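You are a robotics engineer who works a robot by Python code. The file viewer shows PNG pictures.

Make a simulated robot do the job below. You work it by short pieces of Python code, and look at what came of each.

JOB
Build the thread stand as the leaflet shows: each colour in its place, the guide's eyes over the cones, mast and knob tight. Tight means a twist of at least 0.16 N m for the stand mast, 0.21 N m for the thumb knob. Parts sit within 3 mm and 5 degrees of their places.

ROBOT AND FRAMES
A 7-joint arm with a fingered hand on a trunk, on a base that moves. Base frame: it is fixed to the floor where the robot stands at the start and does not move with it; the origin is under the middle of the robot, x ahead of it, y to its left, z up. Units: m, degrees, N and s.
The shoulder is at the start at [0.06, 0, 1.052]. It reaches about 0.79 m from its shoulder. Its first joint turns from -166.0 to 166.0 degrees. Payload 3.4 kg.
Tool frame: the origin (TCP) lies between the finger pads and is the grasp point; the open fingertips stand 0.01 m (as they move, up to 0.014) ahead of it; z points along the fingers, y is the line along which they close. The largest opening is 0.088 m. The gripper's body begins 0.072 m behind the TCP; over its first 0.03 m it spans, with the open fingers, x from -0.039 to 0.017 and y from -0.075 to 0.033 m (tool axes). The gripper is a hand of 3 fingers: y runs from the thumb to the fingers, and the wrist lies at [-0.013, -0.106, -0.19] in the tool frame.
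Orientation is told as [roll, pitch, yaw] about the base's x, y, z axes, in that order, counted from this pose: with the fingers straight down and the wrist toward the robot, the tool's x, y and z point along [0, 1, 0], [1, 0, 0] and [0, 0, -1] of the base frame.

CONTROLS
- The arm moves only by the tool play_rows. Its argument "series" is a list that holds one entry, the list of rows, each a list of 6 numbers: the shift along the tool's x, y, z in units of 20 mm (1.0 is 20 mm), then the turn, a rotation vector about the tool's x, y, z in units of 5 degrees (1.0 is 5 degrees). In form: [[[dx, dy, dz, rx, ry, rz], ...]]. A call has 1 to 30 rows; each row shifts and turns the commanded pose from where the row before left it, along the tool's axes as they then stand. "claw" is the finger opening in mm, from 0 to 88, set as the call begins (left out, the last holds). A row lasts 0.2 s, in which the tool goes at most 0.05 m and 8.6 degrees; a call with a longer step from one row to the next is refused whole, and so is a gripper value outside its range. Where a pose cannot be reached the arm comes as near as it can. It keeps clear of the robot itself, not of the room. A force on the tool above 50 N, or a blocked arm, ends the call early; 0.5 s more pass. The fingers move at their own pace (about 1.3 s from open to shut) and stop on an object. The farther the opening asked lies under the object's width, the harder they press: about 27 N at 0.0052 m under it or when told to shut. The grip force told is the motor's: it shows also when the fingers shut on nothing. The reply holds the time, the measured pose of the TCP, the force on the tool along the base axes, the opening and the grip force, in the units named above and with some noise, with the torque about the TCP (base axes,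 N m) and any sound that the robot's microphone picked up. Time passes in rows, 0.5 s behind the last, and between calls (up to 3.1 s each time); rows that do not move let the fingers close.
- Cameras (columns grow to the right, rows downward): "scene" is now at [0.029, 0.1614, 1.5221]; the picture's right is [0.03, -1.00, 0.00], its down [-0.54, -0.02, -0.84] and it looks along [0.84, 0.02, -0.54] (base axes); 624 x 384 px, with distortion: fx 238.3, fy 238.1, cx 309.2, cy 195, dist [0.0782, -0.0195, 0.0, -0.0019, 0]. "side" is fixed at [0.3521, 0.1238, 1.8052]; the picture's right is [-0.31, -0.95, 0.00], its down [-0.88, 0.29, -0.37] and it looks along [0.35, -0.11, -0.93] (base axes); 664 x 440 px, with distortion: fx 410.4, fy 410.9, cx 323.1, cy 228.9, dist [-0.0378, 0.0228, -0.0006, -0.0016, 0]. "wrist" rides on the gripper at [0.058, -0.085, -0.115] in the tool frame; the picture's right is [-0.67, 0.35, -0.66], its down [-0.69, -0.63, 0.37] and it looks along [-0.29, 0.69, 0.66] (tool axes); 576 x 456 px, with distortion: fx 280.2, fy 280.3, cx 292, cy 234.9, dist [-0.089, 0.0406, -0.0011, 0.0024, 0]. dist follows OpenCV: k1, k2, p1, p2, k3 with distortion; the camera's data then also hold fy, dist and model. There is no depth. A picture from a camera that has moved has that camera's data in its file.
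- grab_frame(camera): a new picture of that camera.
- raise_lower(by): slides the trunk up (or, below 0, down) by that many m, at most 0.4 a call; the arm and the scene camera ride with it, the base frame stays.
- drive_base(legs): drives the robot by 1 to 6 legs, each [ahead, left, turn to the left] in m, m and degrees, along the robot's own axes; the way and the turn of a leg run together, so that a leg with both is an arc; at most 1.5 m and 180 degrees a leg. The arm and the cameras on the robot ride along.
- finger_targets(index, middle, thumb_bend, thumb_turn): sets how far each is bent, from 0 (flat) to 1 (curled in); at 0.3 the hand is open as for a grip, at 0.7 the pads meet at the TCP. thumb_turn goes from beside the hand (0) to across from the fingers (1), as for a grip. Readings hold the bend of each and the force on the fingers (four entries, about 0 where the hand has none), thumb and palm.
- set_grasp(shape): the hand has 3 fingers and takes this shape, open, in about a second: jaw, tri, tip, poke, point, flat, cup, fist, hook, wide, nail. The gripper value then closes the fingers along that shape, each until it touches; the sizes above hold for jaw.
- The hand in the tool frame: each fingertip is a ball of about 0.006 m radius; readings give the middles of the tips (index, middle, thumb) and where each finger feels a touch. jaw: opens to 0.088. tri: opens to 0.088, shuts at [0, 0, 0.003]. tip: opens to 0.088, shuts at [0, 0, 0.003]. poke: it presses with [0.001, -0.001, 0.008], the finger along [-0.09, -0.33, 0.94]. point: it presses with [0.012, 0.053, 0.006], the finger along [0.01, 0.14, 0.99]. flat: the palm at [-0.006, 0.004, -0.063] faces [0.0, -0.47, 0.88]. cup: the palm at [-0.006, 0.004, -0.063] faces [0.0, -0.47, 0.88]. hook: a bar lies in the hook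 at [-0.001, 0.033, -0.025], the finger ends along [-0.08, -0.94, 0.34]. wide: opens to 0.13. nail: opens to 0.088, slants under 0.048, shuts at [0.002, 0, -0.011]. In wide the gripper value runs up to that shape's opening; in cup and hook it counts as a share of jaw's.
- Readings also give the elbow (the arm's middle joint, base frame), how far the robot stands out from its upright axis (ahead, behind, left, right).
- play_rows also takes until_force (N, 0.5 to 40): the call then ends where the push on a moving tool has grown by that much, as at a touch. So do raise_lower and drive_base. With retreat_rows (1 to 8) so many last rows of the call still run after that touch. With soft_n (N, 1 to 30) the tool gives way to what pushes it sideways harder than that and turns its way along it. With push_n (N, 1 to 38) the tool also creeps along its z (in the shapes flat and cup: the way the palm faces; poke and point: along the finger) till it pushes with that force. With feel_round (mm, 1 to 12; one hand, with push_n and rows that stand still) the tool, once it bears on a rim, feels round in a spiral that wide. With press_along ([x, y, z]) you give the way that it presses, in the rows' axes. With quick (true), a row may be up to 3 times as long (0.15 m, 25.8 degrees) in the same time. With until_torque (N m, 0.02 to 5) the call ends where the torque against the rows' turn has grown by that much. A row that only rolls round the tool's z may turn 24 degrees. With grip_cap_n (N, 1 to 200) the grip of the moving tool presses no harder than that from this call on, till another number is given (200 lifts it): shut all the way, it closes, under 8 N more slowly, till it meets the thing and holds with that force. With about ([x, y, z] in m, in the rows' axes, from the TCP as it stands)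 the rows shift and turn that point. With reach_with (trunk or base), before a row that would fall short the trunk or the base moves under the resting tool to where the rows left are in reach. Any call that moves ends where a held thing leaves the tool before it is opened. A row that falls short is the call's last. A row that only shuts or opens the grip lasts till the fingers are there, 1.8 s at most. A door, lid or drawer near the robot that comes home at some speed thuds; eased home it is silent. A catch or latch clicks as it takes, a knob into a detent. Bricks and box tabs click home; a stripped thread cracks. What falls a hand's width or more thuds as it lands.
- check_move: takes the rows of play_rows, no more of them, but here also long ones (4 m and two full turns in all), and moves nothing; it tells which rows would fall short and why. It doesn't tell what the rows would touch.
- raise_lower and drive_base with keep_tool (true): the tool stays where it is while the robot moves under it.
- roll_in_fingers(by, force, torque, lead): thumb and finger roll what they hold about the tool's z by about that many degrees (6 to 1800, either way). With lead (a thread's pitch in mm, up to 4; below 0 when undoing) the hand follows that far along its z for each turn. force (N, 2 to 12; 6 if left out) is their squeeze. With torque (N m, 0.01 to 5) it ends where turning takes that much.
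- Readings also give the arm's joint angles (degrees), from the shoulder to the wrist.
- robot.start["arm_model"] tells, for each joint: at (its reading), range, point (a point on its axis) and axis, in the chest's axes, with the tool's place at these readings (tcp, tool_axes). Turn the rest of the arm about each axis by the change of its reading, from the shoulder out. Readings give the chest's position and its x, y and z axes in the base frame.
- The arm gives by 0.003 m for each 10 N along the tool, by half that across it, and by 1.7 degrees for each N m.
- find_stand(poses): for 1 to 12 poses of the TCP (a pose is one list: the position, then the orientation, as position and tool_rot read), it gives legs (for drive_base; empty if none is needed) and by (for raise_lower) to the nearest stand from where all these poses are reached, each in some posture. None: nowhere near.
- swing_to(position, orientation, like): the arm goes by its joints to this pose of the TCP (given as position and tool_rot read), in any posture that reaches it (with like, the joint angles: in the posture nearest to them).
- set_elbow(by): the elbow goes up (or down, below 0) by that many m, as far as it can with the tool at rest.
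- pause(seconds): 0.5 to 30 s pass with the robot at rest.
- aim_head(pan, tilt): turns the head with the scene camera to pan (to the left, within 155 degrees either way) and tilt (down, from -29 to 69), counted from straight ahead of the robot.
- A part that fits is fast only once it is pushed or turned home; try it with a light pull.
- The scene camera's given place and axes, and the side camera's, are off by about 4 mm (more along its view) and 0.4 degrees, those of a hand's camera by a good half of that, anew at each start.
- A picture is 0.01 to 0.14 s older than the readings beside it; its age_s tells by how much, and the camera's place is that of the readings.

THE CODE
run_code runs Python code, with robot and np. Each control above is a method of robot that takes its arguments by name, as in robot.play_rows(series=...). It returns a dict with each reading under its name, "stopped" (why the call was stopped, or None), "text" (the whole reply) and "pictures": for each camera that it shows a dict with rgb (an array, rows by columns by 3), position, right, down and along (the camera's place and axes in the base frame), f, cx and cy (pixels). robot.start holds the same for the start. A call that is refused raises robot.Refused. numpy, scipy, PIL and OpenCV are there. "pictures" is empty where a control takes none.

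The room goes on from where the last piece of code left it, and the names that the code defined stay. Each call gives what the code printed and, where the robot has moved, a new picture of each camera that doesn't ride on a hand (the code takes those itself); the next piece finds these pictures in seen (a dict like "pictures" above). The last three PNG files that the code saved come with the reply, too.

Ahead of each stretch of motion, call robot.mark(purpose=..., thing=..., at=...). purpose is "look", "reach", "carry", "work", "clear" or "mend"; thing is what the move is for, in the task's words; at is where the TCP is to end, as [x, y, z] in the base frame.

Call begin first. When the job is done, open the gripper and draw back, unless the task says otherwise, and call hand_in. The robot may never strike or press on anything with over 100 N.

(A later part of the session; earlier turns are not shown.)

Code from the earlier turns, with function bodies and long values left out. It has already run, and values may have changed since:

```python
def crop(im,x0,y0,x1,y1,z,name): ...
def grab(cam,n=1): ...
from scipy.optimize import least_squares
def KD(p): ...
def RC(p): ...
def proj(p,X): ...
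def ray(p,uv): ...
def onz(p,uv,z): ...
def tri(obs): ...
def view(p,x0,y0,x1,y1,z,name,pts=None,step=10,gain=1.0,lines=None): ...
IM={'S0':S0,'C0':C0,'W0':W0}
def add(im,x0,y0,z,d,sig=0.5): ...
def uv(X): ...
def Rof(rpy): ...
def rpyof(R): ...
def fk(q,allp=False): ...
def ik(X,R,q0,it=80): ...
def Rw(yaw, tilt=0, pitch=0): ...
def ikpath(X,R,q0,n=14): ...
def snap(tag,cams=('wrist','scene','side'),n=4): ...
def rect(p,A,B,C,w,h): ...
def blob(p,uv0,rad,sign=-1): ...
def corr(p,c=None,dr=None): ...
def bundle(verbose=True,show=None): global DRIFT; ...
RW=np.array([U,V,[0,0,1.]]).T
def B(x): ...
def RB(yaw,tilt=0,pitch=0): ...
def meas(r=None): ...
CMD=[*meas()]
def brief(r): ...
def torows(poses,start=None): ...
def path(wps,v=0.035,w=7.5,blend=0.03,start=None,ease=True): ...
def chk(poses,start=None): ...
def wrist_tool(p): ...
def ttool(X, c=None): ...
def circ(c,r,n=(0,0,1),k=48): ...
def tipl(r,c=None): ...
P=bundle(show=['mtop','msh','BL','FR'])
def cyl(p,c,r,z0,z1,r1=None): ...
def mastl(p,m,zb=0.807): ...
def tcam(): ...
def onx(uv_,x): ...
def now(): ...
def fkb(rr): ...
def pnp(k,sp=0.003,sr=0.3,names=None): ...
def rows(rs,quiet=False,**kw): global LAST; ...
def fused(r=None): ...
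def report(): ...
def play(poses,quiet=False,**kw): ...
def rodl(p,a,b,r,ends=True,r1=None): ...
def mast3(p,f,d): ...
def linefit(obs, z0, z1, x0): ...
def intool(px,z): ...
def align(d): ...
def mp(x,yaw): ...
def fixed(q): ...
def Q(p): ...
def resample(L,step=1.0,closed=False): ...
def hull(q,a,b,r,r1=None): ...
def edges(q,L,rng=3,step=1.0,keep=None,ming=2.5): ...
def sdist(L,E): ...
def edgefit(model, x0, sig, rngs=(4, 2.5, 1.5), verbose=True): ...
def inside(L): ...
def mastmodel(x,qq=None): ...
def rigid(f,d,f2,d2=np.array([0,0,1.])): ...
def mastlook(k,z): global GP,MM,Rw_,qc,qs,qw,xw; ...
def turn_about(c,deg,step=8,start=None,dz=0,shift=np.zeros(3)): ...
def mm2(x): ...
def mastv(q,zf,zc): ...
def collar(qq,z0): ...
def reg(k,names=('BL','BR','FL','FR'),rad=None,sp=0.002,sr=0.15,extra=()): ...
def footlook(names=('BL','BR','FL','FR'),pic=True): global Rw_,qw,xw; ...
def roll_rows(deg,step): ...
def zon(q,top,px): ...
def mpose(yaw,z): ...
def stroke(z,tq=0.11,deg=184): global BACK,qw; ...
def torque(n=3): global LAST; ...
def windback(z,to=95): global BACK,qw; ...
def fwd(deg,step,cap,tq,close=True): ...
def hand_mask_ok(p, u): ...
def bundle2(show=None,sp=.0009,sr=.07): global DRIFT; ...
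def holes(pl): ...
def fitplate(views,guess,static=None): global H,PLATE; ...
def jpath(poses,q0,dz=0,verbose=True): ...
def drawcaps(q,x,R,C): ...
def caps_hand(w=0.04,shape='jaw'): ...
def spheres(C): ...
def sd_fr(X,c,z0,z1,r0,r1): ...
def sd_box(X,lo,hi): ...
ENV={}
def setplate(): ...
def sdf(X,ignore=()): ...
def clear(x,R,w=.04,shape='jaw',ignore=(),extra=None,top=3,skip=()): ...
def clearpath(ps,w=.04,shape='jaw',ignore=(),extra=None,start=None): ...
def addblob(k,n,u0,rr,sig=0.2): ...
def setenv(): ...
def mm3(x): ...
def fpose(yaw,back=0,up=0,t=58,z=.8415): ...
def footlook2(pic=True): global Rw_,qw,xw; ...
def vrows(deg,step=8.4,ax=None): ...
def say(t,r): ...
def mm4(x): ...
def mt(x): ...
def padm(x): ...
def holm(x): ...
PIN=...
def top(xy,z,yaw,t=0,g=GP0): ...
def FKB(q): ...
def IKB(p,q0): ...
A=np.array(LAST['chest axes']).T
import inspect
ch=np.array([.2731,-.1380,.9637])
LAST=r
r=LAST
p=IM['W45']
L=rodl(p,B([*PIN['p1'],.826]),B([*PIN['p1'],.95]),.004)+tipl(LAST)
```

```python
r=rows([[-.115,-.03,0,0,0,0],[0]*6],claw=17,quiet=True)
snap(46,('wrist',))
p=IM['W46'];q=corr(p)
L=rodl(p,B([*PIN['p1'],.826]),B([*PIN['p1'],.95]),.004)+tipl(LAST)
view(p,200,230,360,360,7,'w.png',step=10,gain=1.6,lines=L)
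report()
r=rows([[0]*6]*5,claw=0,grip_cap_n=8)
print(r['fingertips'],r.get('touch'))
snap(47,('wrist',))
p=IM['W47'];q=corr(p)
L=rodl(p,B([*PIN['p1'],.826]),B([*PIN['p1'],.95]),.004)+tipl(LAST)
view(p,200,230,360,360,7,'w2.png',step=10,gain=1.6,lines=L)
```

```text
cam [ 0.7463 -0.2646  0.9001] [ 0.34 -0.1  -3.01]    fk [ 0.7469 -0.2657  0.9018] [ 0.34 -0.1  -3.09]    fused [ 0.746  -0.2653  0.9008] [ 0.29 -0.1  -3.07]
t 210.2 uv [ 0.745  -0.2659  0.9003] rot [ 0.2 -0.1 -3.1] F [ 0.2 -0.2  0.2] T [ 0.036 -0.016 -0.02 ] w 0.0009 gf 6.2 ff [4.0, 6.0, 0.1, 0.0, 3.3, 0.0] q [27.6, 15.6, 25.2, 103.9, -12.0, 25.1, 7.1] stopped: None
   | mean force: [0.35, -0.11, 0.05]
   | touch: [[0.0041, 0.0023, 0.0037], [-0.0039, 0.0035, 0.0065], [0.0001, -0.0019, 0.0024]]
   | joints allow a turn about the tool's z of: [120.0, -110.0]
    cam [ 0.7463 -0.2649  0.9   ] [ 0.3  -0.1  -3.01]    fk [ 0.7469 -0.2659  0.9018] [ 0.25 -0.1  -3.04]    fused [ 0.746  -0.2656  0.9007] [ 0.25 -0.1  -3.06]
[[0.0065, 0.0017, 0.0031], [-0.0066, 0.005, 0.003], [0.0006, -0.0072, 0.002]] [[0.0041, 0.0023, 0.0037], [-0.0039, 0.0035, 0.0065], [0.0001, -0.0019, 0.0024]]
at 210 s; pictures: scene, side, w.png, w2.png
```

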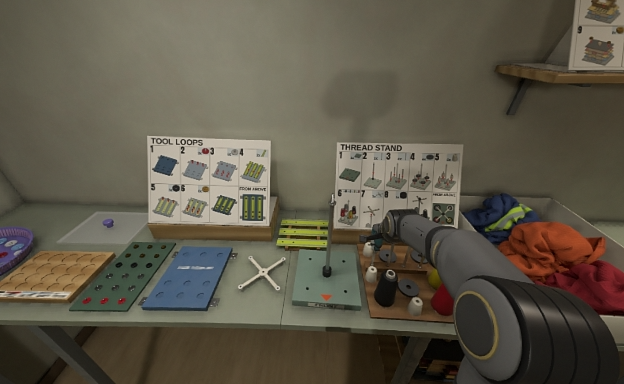

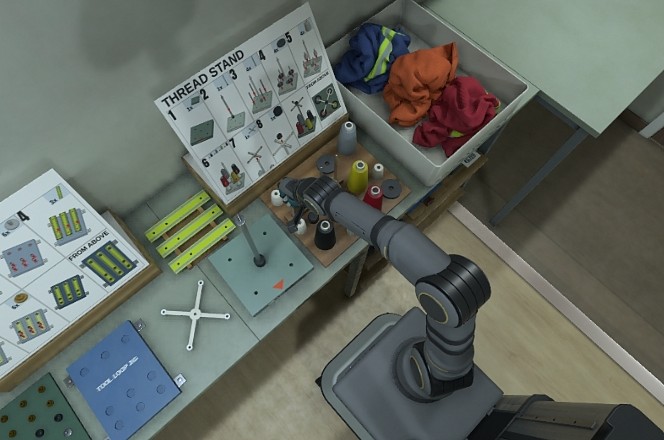

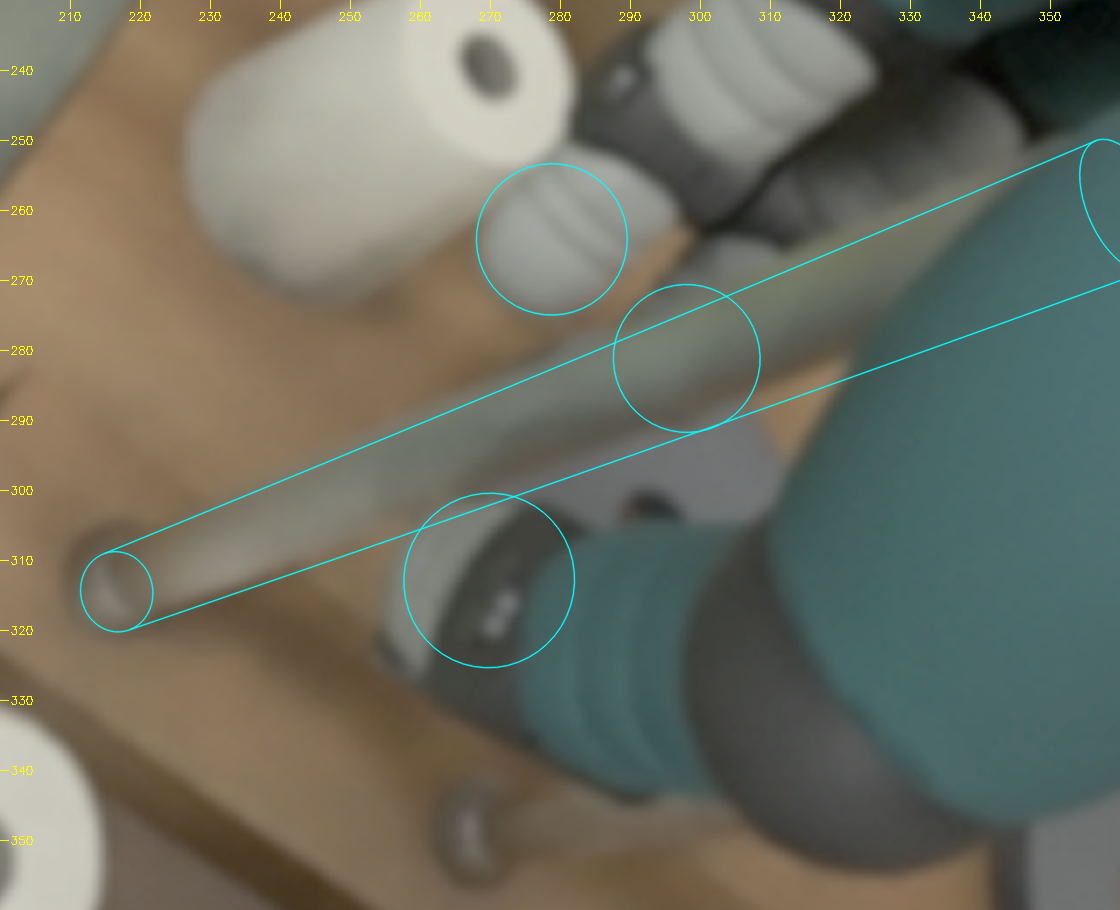

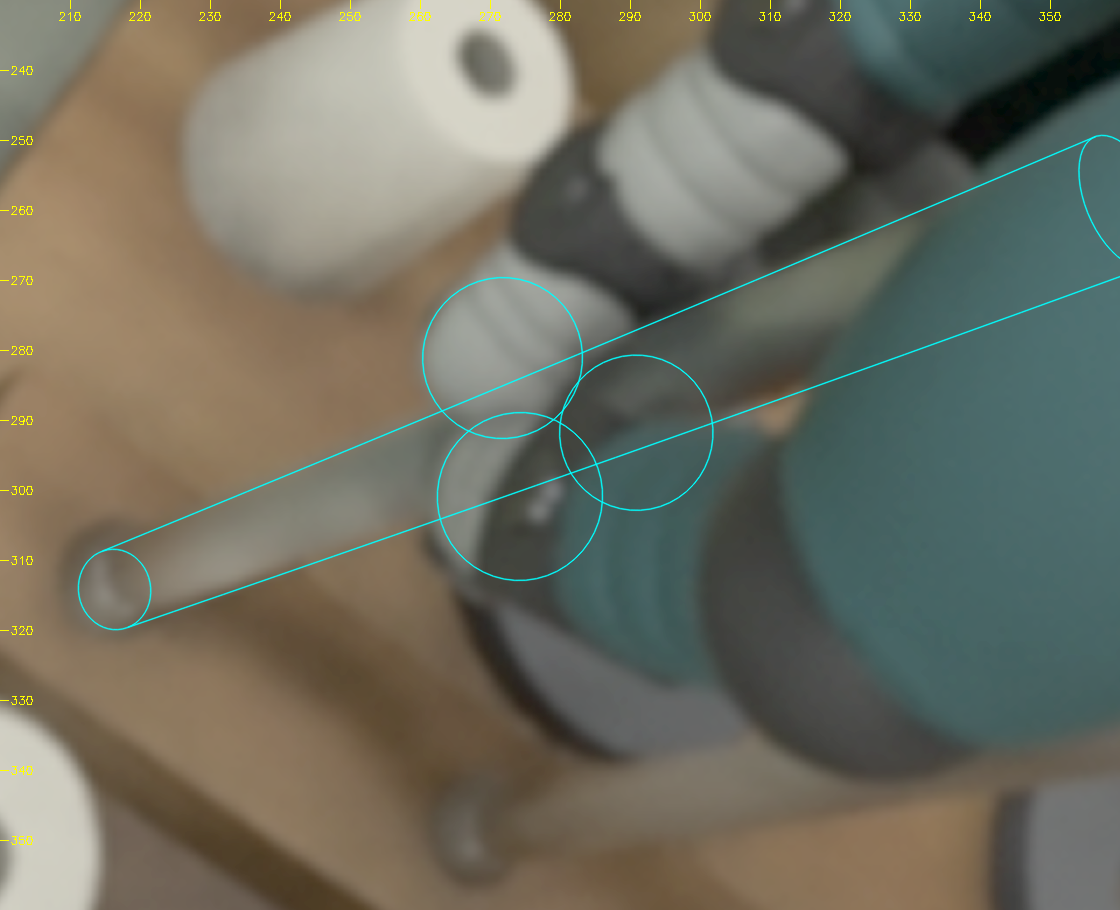

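```python
robot.mark(purpose='carry',thing='spool pin',at=[float(a) for a in top(uv(P['BL']),.905,-40)[0]])
r=rows([[0,0,-.15,0,0,0],[0,0,-.25,0,0,0]])
print(r['fingertips'],r.get('touch'))
snap(48,('wrist',))
p=IM['W48'];q=corr(p)
L=rodl(p,B([*PIN['p1'],.826]),B([*PIN['p1'],.95]),.004)+tipl(LAST)
view(p,180,230,340,360,7,'w2.png',step=10,gain=1.6,lines=L)
```

```text
t 211.0 uv [ 0.7438 -0.2657  0.9088] rot [ 0.2 -0.1 -3.1] F [ 0.  -2.1  0.2] T [-0.004 -0.009  0.01 ] w 0.0011 gf 5.9 ff [3.9, 5.6, 0.1, 0.0, 3.3, 0.0] q [28.4, 14.7, 25.8, 103.4, -10.8, 26.4, 6.0] stopped: None
   | touch: [[0.0041, 0.0019, 0.0041], [-0.0037, 0.0031, 0.0062], [0.0004, -0.0017, 0.0021]]
   | joints allow a turn about the tool's z of: [120.0, -110.0]
    cam [ 0.7454 -0.2672  0.9084] [ 0.23 -0.13 -3.09]    fk [ 0.7458 -0.267   0.9104] [ 0.3  -0.14 -3.08]    fused [ 0.745  -0.2666  0.9092] [ 0.24 -0.12 -3.09]
[[0.0065, 0.0017, 0.0031], [-0.0066, 0.005, 0.003], [0.0006, -0.0072, 0.002]] [[0.0041, 0.0019, 0.0041], [-0.0037, 0.0031, 0.0062], [0.0004, -0.0017, 0.0021]]
at 211 s; pictures: scene, side, w2.png
```

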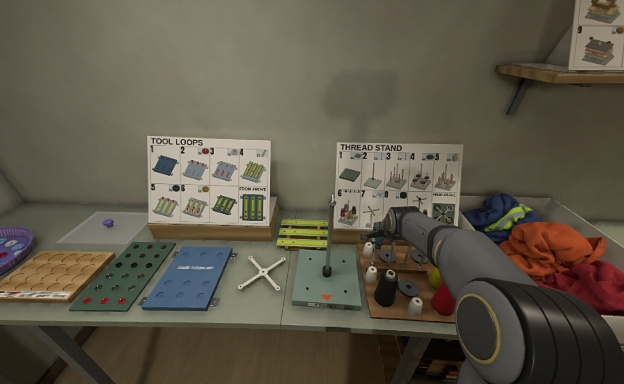

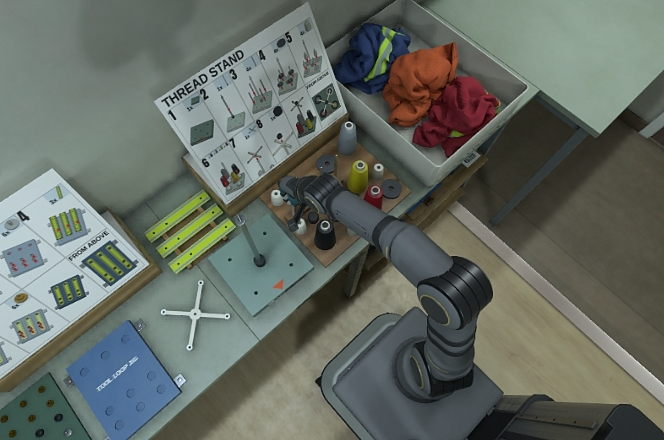

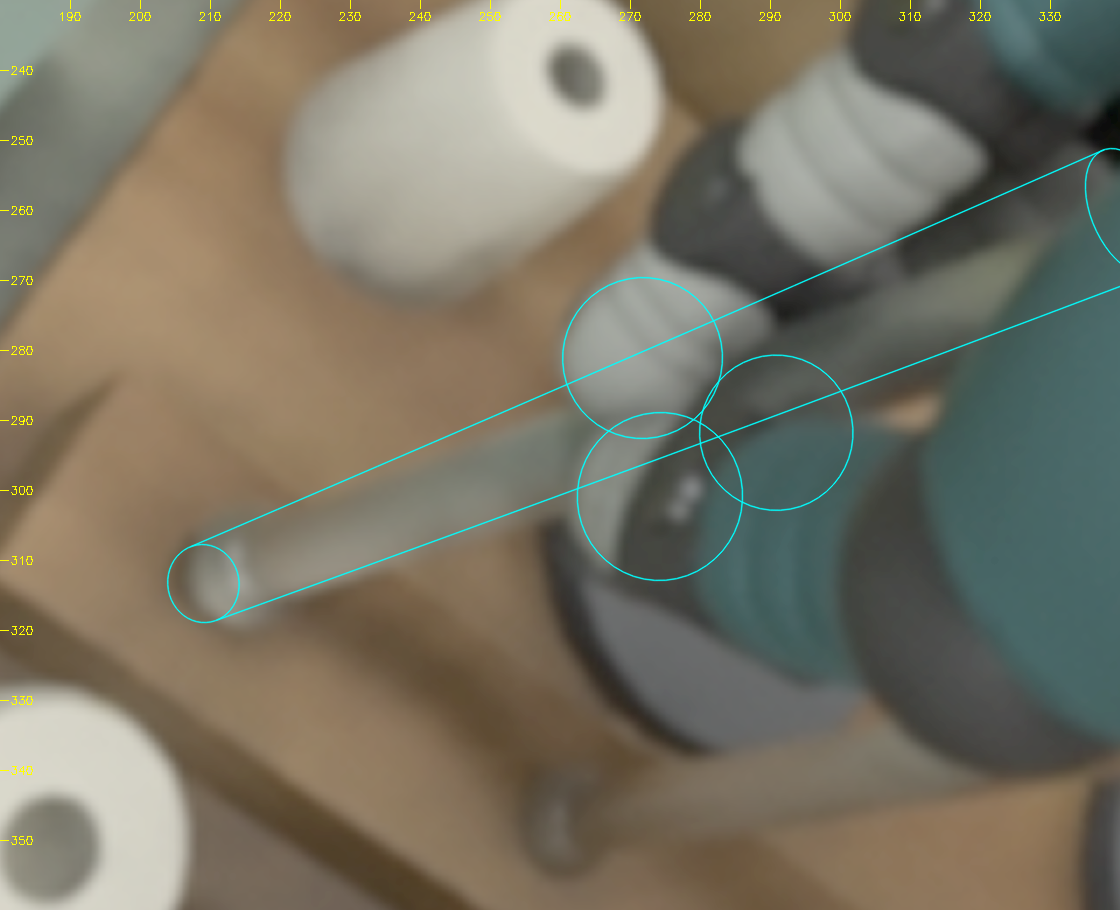

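```python
def armclear(ps,ignore=(),show=False):
    qs=jpath(ps,LAST['joint angles'],verbose=False);best={}
    for i,q in enumerate(qs):
        X,Rt,pts,axs=fk(q,True);pts=pts@A.T+ch
        a=pts[4]-axs[4]@A.T*.1;b=pts[5]
        S=np.linspace(a,b,30)@RW
        for n,d in sdf(S,ignore).items():
            d=d.min()-.048
            if n not in best or d<best[n][0]: best[n]=(round(float(d)*1000),n,i)
    qs=np.array(qs)
    print('forearm',sorted(best.values())[:3],'j6',qs[:,5].min().round(),qs[:,5].max().round(),'end',qs[-1].round(),'maxstep',np.abs(np.diff(np.vstack([LAST['joint angles'],qs]),axis=0)).max().round())
GP=np.array([0,.002,0])
pinx=[(np.array([0,.002,-.05]),np.array([0,.002,.09]),.005,'pin')]
del ENV['p1']
hb=uv(P['BL'])
wps=[top(PIN['p1']+[.0,-.001],.96,-3,g=GP),top([.78,-.21],1.04,-10,g=GP),top([.79,-.12],1.065,-24,g=GP),top(hb[:2]+[.008,0],1.02,-38,g=GP),top(hb,.922,-40,g=GP)]
ps=path(wps,v=.035,blend=.03)
print(len(ps));clearpath(ps,w=.002,extra=pinx,ignore=('rack','plate'));armclear(ps);chk(ps)
```

```text
14
clearance [(13.1, 'mast', 'cam', 4), (15.4, 'tray', 'pin', 0), (17.9, 'hB', 'pin', 0), (19.4, 'table', 'pin', 0), (27.3, 'p2', 'tip', 0)]
forearm [(59, 'collar', 13), (61, 'mast', 13), (231, 'foot', 13)] j6 29.0 75.0 end [-29.  32.  -0.  74. -38.  65.  83.] maxstep 17.0
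14 every row is in reach
fingertips at the last pose, as now bent (base frame): [[0.722, 0.258, 0.918], [0.721, 0.244, 0.918], [0.711, 0.254, 0.919]]
at 211 s; pictures: scene, side
```

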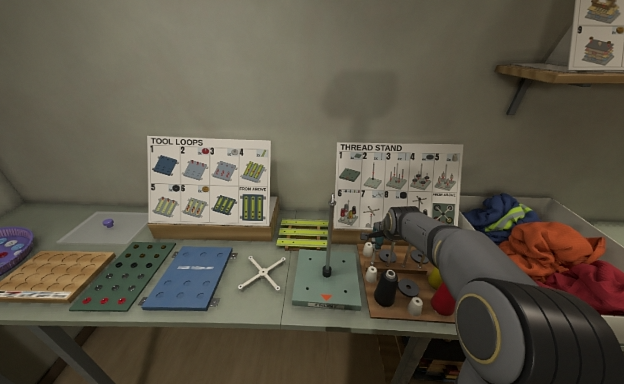

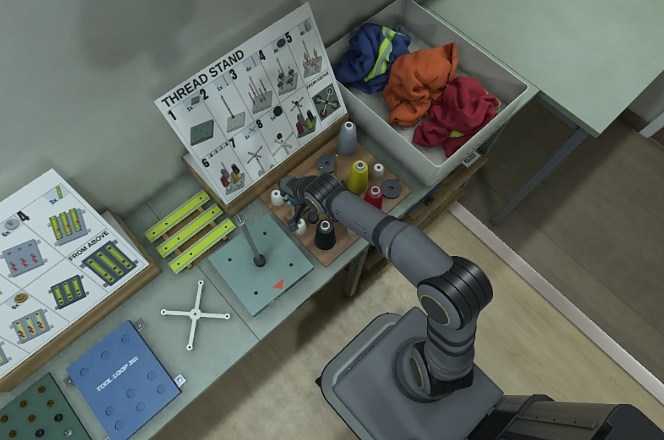

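```python
wps=[top(PIN['p1']+[.0,-.001],.965,-3,g=GP),top([.772,-.235],1.06,-8,g=GP),top([.79,-.13],1.075,-22,g=GP),top(hb[:2]+[.008,0],1.03,-38,g=GP),top(hb,.928,-40,g=GP)]
ps=path(wps,v=.033,blend=.03)
print(len(ps));clearpath(ps,w=.002,extra=pinx,ignore=('rack','plate','tray','table'));armclear(ps)
r=play(ps)
print(r['fingertips'],r.get('touch'))
snap(49)
p=IM['W49'];q=corr(p)
x,R=now()
L=rodl(p,x+R@[0,.002,-.03],x+R@[0,.002,.075],.004)+tipl(LAST)+[proj(q,circ(P['BL'],.0045))]
view(p,170,240,330,360,7,'w.png',step=10,gain=1.4,lines=L)
view(p,0,0,576,456,2,'w2.png',step=50,gain=1.2)
```

```text
15
clearance [(18.0, 'hB', 'pin', 0), (27.3, 'p2', 'tip', 0), (29.8, 'collar', 'thumb', 8), (31.2, 'mast', 'thumb', 8), (44.0, 'strips', 'pin', 14)]
forearm [(60, 'collar', 14), (61, 'mast', 14), (236, 'foot', 14)] j6 29.0 77.0 end [-29.  32.  -0.  73. -38.  65.  82.] maxstep 17.0
t 214.6 uv [ 0.7574 -0.0639  0.9272] rot [ -0.3  -0.2 -40. ] F [-0.7  0.3 -0.6] T [ 0.01  -0.026  0.02 ] w 0.0 gf 8.2 ff [3.2, 3.8, 0.0, 0.0, 4.2, 0.0] q [-17.8, 33.2, 16.9, 72.9, -48.1, 69.2, 86.7] stopped: None
   | touch: [[0.003, 0.0023, 0.0006], [-0.004, 0.0057, 0.0008], [0.001, 0.0001, 0.0017]]
   | joints allow a turn about the tool's z of: [40.0, -140.0]
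    cam [ 0.7581 -0.0647  0.9251] [ -0.32  -0.23 -39.72]    fk [ 0.7594 -0.0641  0.9274] [ -0.31  -0.17 -39.84]    fused [ 0.7583 -0.0642  0.9266] [ -0.31  -0.2  -39.86]
    aim [ 0.7595 -0.0659  0.928 ]
[[0.0068, 0.0024, 0.0028], [-0.008, 0.0034, 0.003], [0.002, -0.0036, 0.0016]] [[0.003, 0.0023, 0.0006], [-0.004, 0.0057, 0.0008], [0.001, 0.0001, 0.0017]]
at 215 s; pictures: scene, side, w.png, w2.png
```

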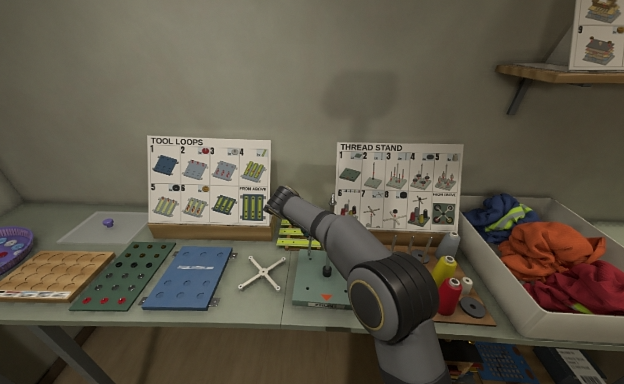

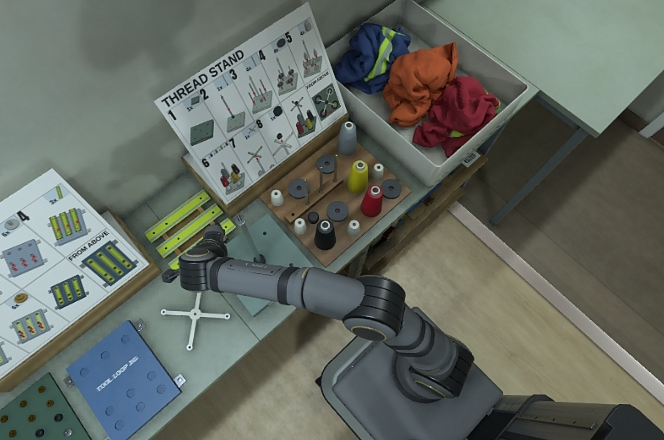

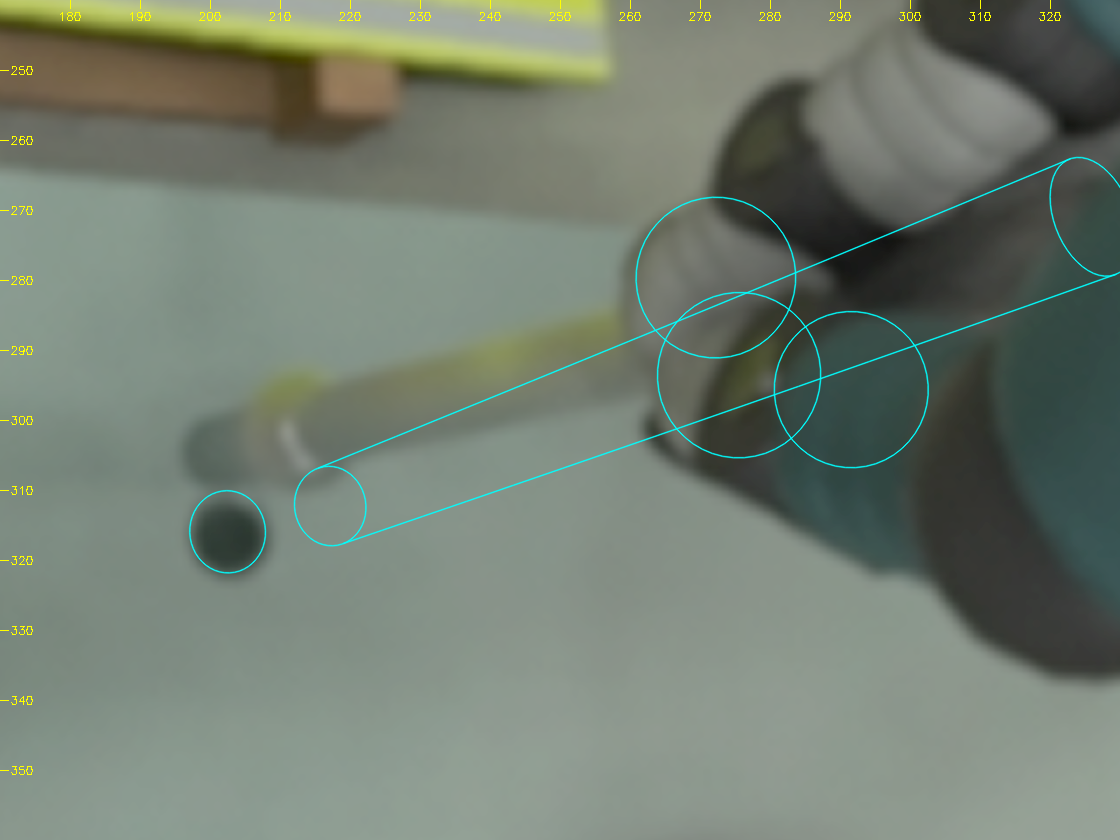

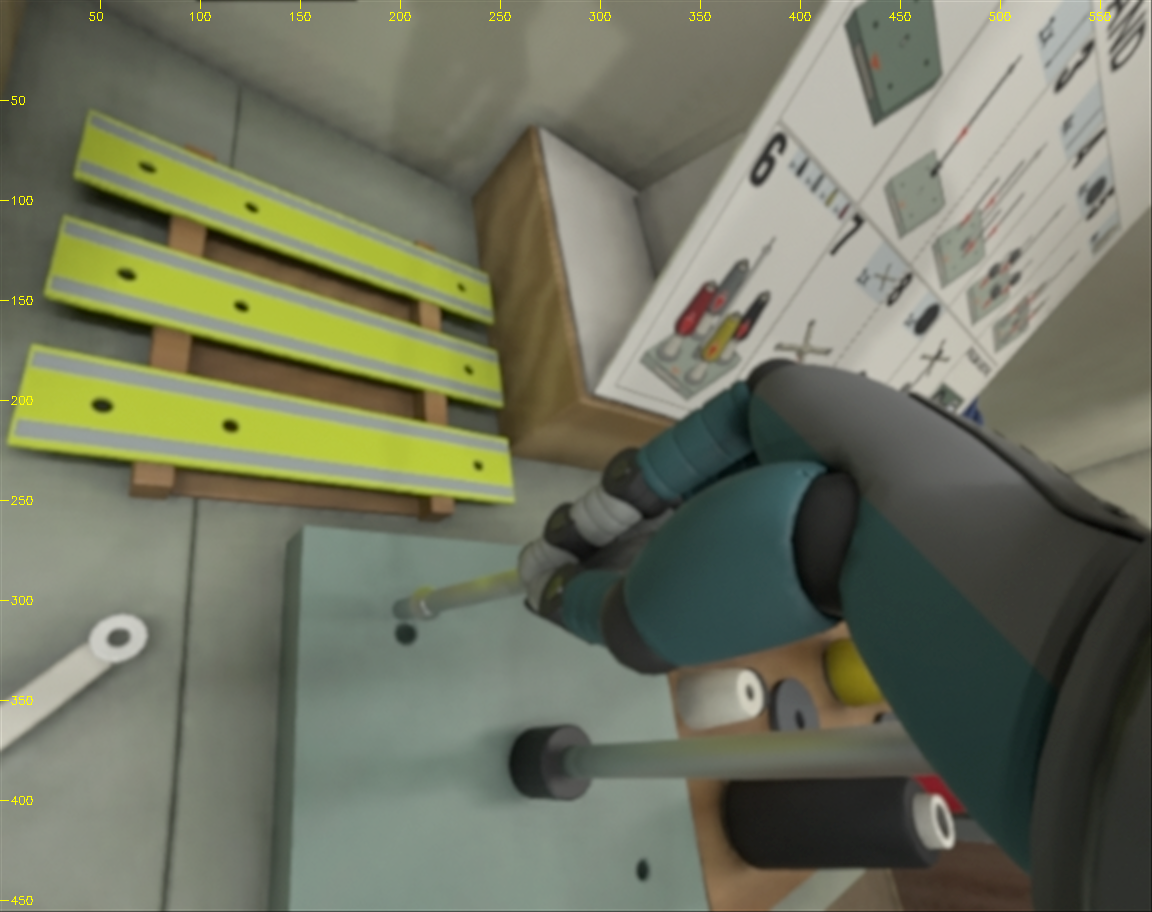

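```python
p=IM['W49']
view(p,185,280,235,330,20,'w.png',step=5,gain=1.2)
q=corr(IM['C49']);c=proj(q,P['BL'])[0]
view(IM['C49'],c[0]-35,c[1]-45,c[0]+35,c[1]+20,12,'c.png',step=10,gain=1.6,pts=proj(q,[P['BL'],P['BL']+[0,0,.1]]))
view(IM['W47'],195,290,245,340,20,'w2.png',step=5,gain=1.5)
```

```text
at 215 s; pictures: w.png, c.png, w2.png
```

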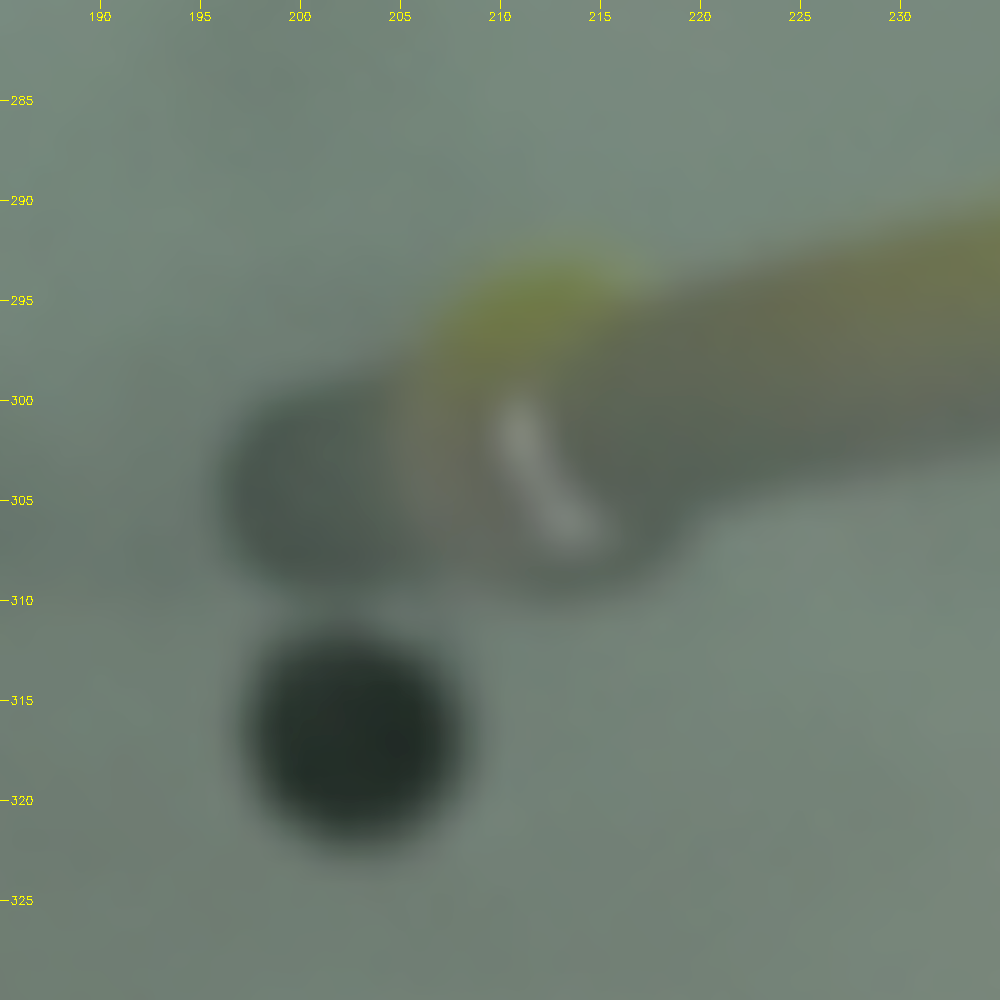

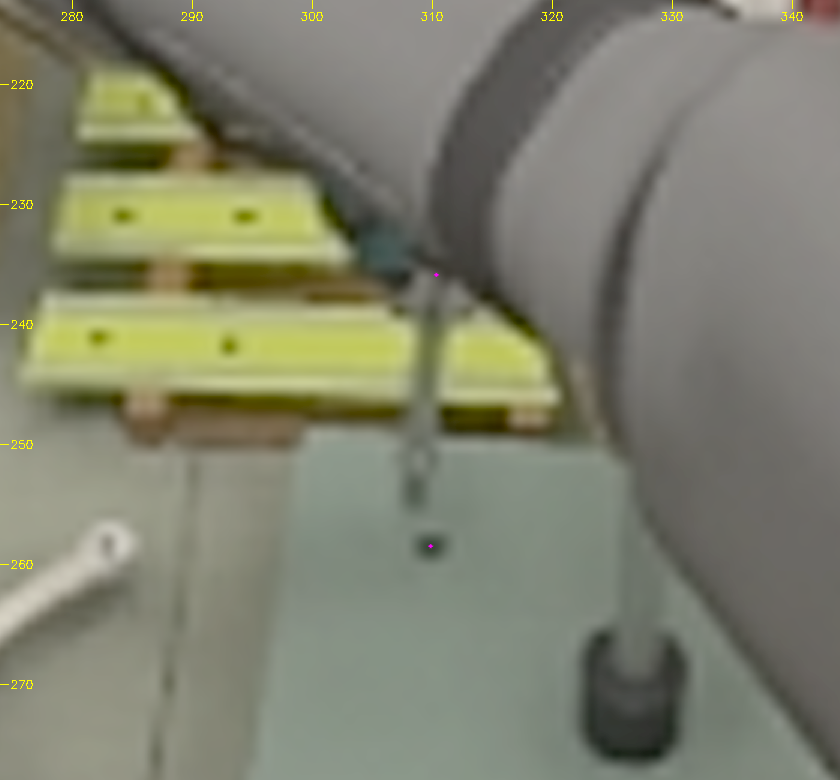

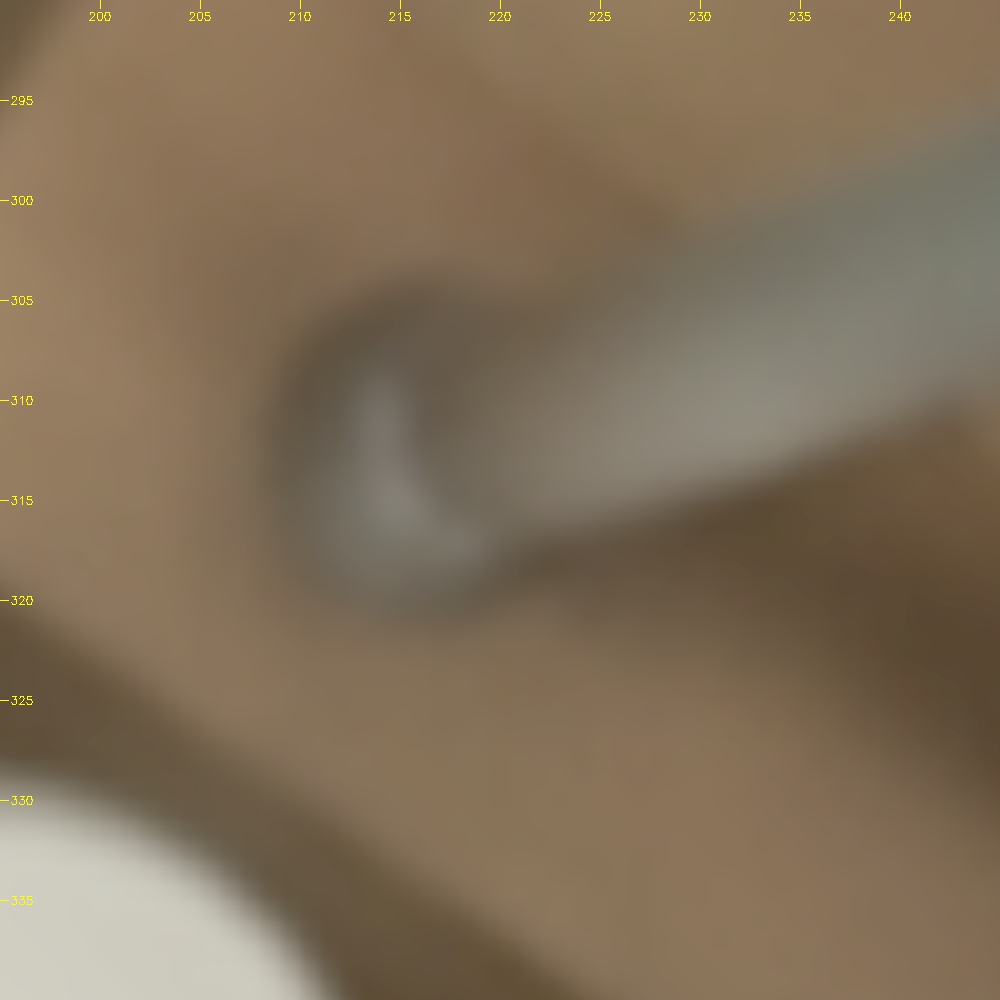

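```python
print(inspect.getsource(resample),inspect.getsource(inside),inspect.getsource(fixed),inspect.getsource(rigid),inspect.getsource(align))
qw,xw,Rw_=reg('W49',('BL','FR'))
qc,_,_=reg('C49',('BL','FL'))
T=tri([(qw,(201,304.3)),(qc,(308.5,255.1))]);print(T)
T=tri([(qw,(212.5,301.2)),(qc,(308.8,250.8))]);print(T)
print(uv(P['BL']))
```

```text
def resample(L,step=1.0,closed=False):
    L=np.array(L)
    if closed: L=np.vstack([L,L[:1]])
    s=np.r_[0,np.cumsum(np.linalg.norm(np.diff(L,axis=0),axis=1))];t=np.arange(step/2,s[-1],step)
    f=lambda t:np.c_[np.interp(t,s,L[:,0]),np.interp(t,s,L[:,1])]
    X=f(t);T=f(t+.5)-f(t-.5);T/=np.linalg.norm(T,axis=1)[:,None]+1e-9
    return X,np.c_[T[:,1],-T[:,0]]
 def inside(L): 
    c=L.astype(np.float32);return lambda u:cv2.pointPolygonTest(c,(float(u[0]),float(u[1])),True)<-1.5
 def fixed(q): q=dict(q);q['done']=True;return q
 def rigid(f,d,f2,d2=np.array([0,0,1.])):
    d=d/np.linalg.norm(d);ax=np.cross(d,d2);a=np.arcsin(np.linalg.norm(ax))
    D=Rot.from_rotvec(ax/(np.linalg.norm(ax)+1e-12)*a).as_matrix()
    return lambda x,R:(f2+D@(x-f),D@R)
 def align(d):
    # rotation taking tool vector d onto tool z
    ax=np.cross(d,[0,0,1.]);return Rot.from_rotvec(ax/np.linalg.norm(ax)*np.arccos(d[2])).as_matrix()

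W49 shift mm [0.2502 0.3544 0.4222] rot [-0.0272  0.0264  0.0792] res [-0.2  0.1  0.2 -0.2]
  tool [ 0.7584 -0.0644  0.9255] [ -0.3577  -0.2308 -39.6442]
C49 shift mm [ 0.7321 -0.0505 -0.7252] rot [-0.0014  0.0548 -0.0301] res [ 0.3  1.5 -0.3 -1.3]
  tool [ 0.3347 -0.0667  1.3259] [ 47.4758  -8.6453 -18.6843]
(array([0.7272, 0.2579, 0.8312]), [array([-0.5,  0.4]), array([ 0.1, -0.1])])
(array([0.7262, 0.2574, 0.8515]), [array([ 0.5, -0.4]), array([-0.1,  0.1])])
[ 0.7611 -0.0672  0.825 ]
at 215 s; pictures: none, as the robot has not moved
```

```python
SPL=.016;CR=.006;CT=.003
def pinmodel(qs,c,d,spl=None,up=.05,zs=None):
    spl=spl or SPL;M=[]
    for q,w,u in qs:
        hc=hull(q,c,c+d*CT,CR);hs=hull(q,c-d*spl,c,.004);sh=hull(q,c,c+d*.12,.004)
        oc=inside(hc);os_=inside(hs);osh=inside(sh)
        M.append((q,hc,(lambda p,a=os_,b=osh:a(p) and b(p)),w))
        M.append((q,hs,oc,w))
        for L in rodl(q,c+d*.008,c+d*u,.004,ends=False): M.append((q,L,oc,w*.6))
    return M
def fitpin(qs,x,R,c0,d0,g,Lg,sg=.001,sL=.001,free=False,rngs=(2.5,1.5,1.2)):
    # c: collar underside; g: grip point in the tool; Lg: distance grip-collar
    G=x+R@g
    def un(e):
        d=np.array([e[3],e[4],1.]);d/=np.linalg.norm(d);return e[:3],d,e[5]
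    e=np.r_[c0,d0[0]/d0[2],d0[1]/d0[2],SPL]
    for rg in rngs:
        M=pinmodel(qs,*un(e));E=[edges(m[0],m[1],rg,keep=m[2],ming=2) for m in M]
        def f(y):
            c,d,s=un(y);t=(G-c)@d;o=G-c-t*d
            return np.concatenate([sdist(m[1],k)*m[3] for m,k in zip(pinmodel(qs,c,d,s),E) if len(k)]+[o/sg,[(t-Lg)/sL,(s-SPL)/(.003 if free else .0002)]])
        e=least_squares(f,e,loss='soft_l1',f_scale=.7,x_scale=[.001]*3+[.01,.01,.001]).x
    c,d,s=un(e);t=(G-c)@d
    print('collar',uv(c),'tip',uv(c-d*s),'lean(work) deg',np.degrees(uv(d)[:2]).round(2),'spigot',round(s,4),'Lg',round(t,4),'grip off',(R.T@(c+t*d-G)*1000).round(1))
    print('   in tool: tip',(R.T@(c-d*s-x)).round(4),'dir',(R.T@-d).round(3))
    return c,d,s
g=np.array([-.0003,.0042,.002]);G=xw+Rw_@g
c0=np.array([.7262,.2574,.8505]);d0=(G-c0)/np.linalg.norm(G-c0)
qs=[(qw,1,.055),(qc,1.5,.055)]
c,d,s=fitpin(qs,xw,Rw_,c0,d0,g,.0725,free=True)
view(qw,185,270,265,330,12,'w.png',step=5,gain=1.2,lines=[m[1] for m in pinmodel(qs[:1],c,d,s)])
view(qc,295,230,325,265,26,'c.png',step=5,gain=1.4,lines=[m[1] for m in pinmodel(qs[1:],c,d,s)])
```

```text
collar [ 0.7673 -0.063   0.8507] tip [ 0.7686 -0.062   0.8342] lean(work) deg [-4.28 -3.58] spigot 0.0166 Lg 0.0732 grip off [-0.   0.5 -0. ]
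   in tool: tip [0.0088 0.0059 0.0913] dir [0.102 0.014 0.995]
at 215 s; pictures: w.png, c.png
```

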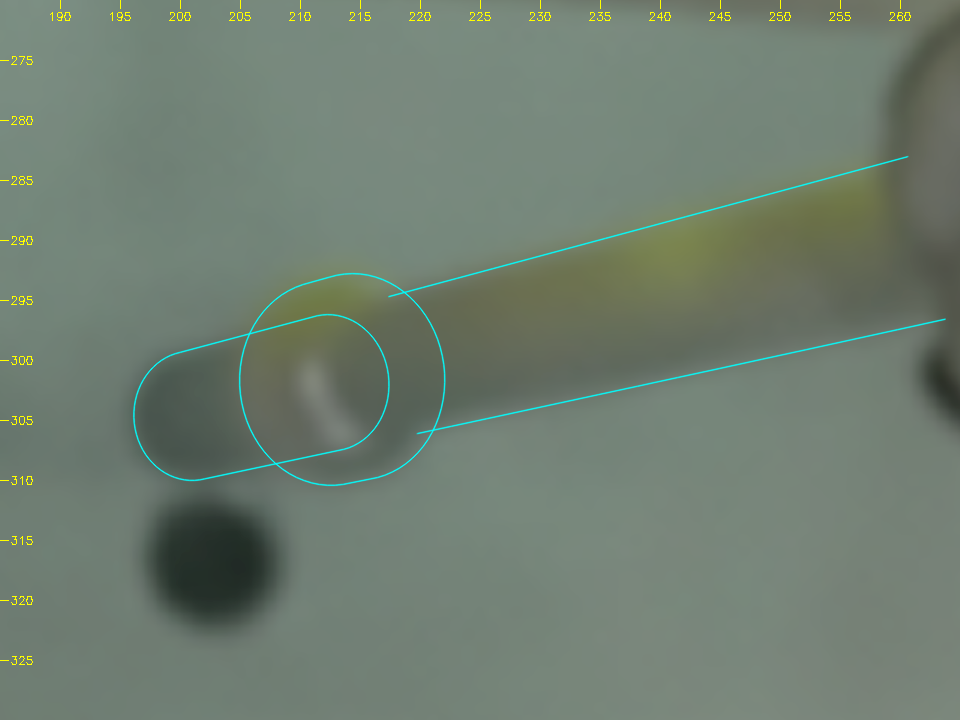

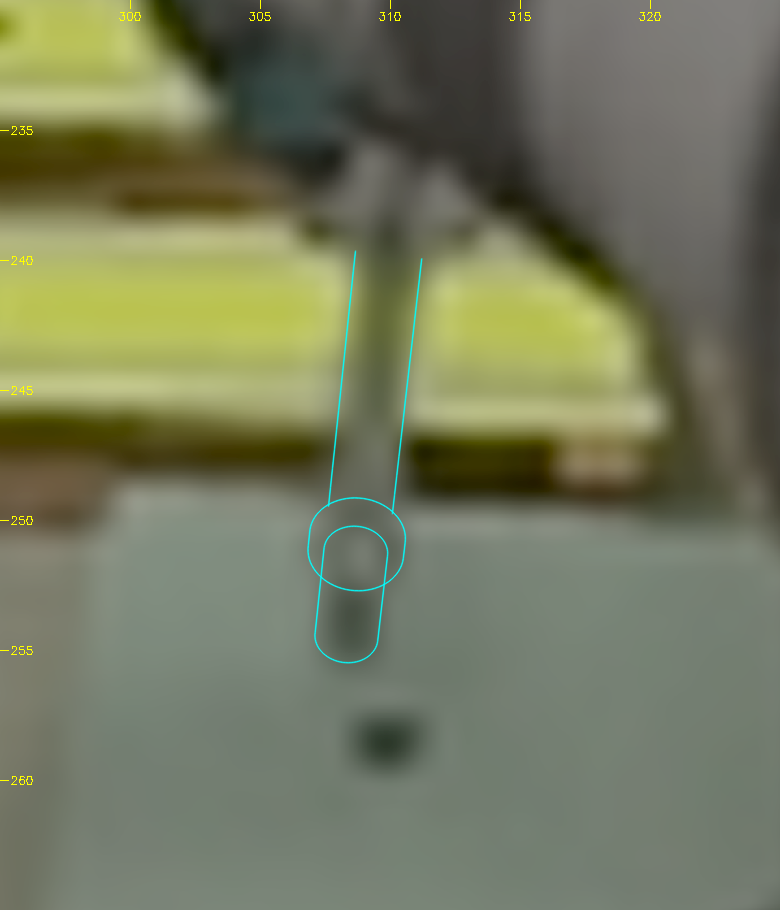

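```python
SPL=.0165
tip=c-d*s
F=rigid(tip,d,P['BL']+[0,0,.003])
goal=F(xw,Rw_);print(uv(goal[0]),rpyof(RW.T@goal[1]))
CMD[:]=xw,Rw_
ps=path([goal],v=.008,w=2.5)
clearpath(ps,w=.002)
r=play(ps);print(r['fingertips'],r.get('touch'))
snap(50,('wrist','scene'))
qw,xw,Rw_=reg('W50',('FR',))
qc,_,_=reg('C50',('FL',))
view(qw,185,285,265,345,12,'w.png',step=5,gain=1.2,lines=[m[1] for m in pinmodel([(qw,1,.055)],P['BL']+[0,0,.003+SPL],np.array([0,0,1.]))]+[proj(qw,circ(P['BL'],.0045))])
view(qc,295,230,325,265,26,'c.png',step=5,gain=1.4,lines=[m[1] for m in pinmodel([(qc,1,.055)],P['BL']+[0,0,.003+SPL],np.array([0,0,1.]))])
```

```text
[ 0.7578 -0.0638  0.9198] [ -5.8578   0.779  -39.6705]
clearance [(43.0, 'mast', 'palm', 0), (49.8, 'collar', 'flange', 0), (78.6, 'foot', 'tip', 3), (84.7, 'plate', 'tip', 3), (85.8, 'strips', 'tip', 3)]
Traceback (most recent call last):
  File "code23", line 5, in rows
    CMD[:]=fused(r)
           ~~~~~^^^
  File "code23", line 10, in fused
    S=[meas(r),now(),fkb(r)]
               ~~~^^
  File "code20", line 3, in now
    p=grab('wrist');return wrist_tool(p)
                           ~~~~~~~~~~^^^
  File "code15", line 4, in wrist_tool
    Rt=RC(p).T@RCT; return np.array(p['position'])-Rt@CT,Rt
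                                                   ~~^~~
ValueError: matmul: Input operand 1 does not have enough dimensions (has 0, gufunc core with signature (n?,k),(k,m?)->(n?,m?) requires 1)
at 216 s; pictures: scene, side
```

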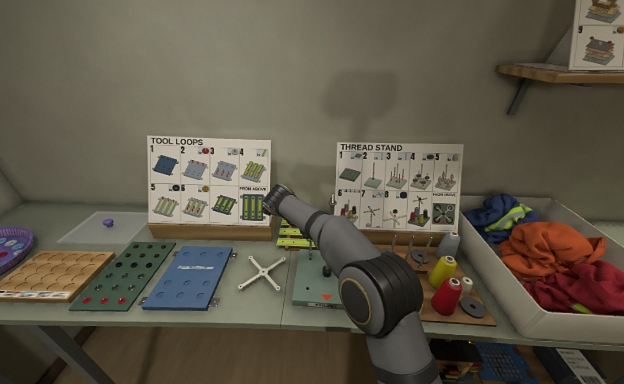

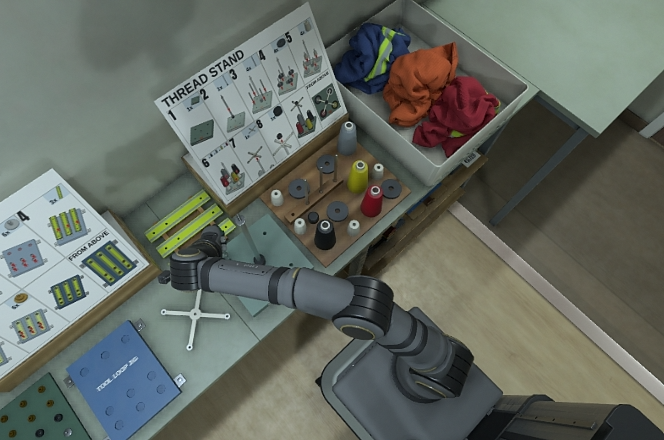

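```python
import linecache
fn=wrist_tool.__code__.co_filename
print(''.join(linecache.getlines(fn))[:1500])
used=set()
def names(co):
    s=set(co.co_names)
    for k in co.co_consts:
        if hasattr(k,'co_names'): s|=names(k)
    return s
for n,f in list(globals().items()):
    if inspect.isfunction(f) and f.__code__.co_filename.startswith('code'):
        for m in names(f.__code__):
            if m in globals() and not callable(globals()[m]) and not inspect.ismodule(globals()[m]): used.add(m)
print(sorted(used))
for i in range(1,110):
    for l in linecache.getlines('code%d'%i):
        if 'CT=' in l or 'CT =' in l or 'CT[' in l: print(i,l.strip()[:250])
```

```text
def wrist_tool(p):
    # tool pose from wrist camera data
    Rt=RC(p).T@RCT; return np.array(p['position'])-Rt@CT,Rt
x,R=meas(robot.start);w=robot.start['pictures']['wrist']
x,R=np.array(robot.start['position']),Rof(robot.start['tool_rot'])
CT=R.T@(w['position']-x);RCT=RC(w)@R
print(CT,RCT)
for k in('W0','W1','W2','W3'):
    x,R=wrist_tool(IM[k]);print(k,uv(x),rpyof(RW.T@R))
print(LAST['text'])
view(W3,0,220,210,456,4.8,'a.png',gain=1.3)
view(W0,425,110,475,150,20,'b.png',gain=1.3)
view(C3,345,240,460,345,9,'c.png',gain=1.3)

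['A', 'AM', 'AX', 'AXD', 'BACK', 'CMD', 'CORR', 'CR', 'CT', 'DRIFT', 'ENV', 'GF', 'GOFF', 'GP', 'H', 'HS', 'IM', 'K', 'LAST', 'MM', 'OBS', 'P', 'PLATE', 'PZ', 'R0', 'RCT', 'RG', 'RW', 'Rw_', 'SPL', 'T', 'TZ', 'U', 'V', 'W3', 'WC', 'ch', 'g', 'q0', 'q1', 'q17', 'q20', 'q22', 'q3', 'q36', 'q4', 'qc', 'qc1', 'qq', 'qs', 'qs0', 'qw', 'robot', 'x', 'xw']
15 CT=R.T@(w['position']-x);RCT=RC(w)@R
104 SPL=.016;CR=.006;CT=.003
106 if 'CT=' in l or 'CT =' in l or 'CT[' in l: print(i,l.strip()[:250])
at 216 s; pictures: none, as the robot has not moved
```

```python
_x,_R=np.array(robot.start['position']),Rof(robot.start['tool_rot'])
CT=_R.T@(robot.start['pictures']['wrist']['position']-_x);print(CT,uv(wrist_tool(IM['W49'])[0]))
for n,f in list(globals().items()):
    if inspect.isfunction(f) and f.__code__.co_filename.startswith('code'):
        k=names(f.__code__)&{'CR','g','GP','qc','qs','qw','Rw_','x','xw','q0'}
        if k: print(n,k)
def pinmodel(qs,c,d,spl=None):
    spl=spl or SPL;M=[]
    for q,w,u in qs:
        hc=hull(q,c,c+d*.003,.006);hs=hull(q,c-d*spl,c,.004);sh=hull(q,c,c+d*.12,.004)
        oc=inside(hc);os_=inside(hs);osh=inside(sh)
        M.append((q,hc,(lambda p,a=os_,b=osh:a(p) and b(p)),w))
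        M.append((q,hs,oc,w))
        for L in rodl(q,c+d*.008,c+d*u,.004,ends=False): M.append((q,L,oc,w*.6))
    return M
CMD[:]=fused();r=LAST;brief(r);report();print(r['fingertips'],r.get('touch'))
snap(50,('wrist','scene'))
qw,xw,Rw_=reg('W50',('FR',))
qc,_,_=reg('C50',('FL',))
Z=np.array([0,0,1.])
view(qw,185,285,265,345,12,'w.png',step=5,gain=1.2,lines=[m[1] for m in pinmodel([(qw,1,.055)],P['BL']+[0,0,.003+SPL],Z)]+[proj(qw,circ(P['BL'],.0045))])
view(qc,295,230,325,265,26,'c.png',step=5,gain=1.4,lines=[m[1] for m in pinmodel([(qc,1,.055)],P['BL']+[0,0,.003+SPL],Z)])
```

```text
[ 0.0584 -0.0856 -0.1144] [ 0.7581 -0.0647  0.9251]
bundle {'x'}
pnp {'x'}
linefit {'x'}
mp {'g'}
edgefit {'x'}
mastmodel {'qw', 'qs', 'qc', 'GP'}
mastlook {'GP', 'qw', 'qc', 'Rw_', 'xw', 'qs'}
mm2 {'qw'}
footlook {'qw', 'xw', 'Rw_'}
zon {'x'}
stroke {'qw'}
windback {'qw'}
bundle2 {'x'}
fitplate {'x'}
mm3 {'qw'}
mm4 {'qw'}
mt {'q0'}
holm {'q0'}
pinmodel {'CR'}
fitpin {'x'}
t 216.0 uv [ 0.7585 -0.0638  0.9196] rot [ -5.8   0.7 -39.9] F [-0.3  0.5 -0.4] T [0.017 0.014 0.01 ] w 0.0 gf 8.0 ff [0.8, 4.3, 0.1, 0.1, 5.2, 0.0] q [-19.4, 38.0, 16.6, 66.2, -48.1, 75.5, 82.3] stopped: None
   | touch: [[0.0032, 0.0041, -0.0092], [-0.0044, 0.0045, 0.0003], [0.0004, 0.0005, 0.0019]]
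   | joints allow a turn about the tool's z of: [30.0, -130.0]
    cam [ 0.759  -0.0634  0.92  ] [ -5.76   0.65 -39.82]    fk [ 0.7588 -0.0644  0.9207] [ -5.86   0.77 -39.9 ]    fused [ 0.7588 -0.0638  0.9201] [ -5.81   0.71 -39.87]
[[0.0068, -0.001, 0.0032], [-0.008, 0.0034, 0.003], [0.0006, -0.0039, 0.002]] [[0.0032, 0.0041, -0.0092], [-0.0044, 0.0045, 0.0003], [0.0004, 0.0005, 0.0019]]
W50 shift mm [-0.3495 -0.153   0.3277] rot [-0.0099  0.0099 -0.0059] res [0. 0.]
  tool [ 0.7586 -0.0635  0.9203] [ -5.7689   0.6525 -39.8218]
C50 shift mm [ 0.0472 -0.0479  0.0326] rot [-0.0028 -0.0042 -0.0021] res [ 0. -0.]
  tool [ 0.3342 -0.0667  1.3268] [ 47.4862  -8.6985 -18.6575]
at 216 s; pictures: w.png, c.png
```

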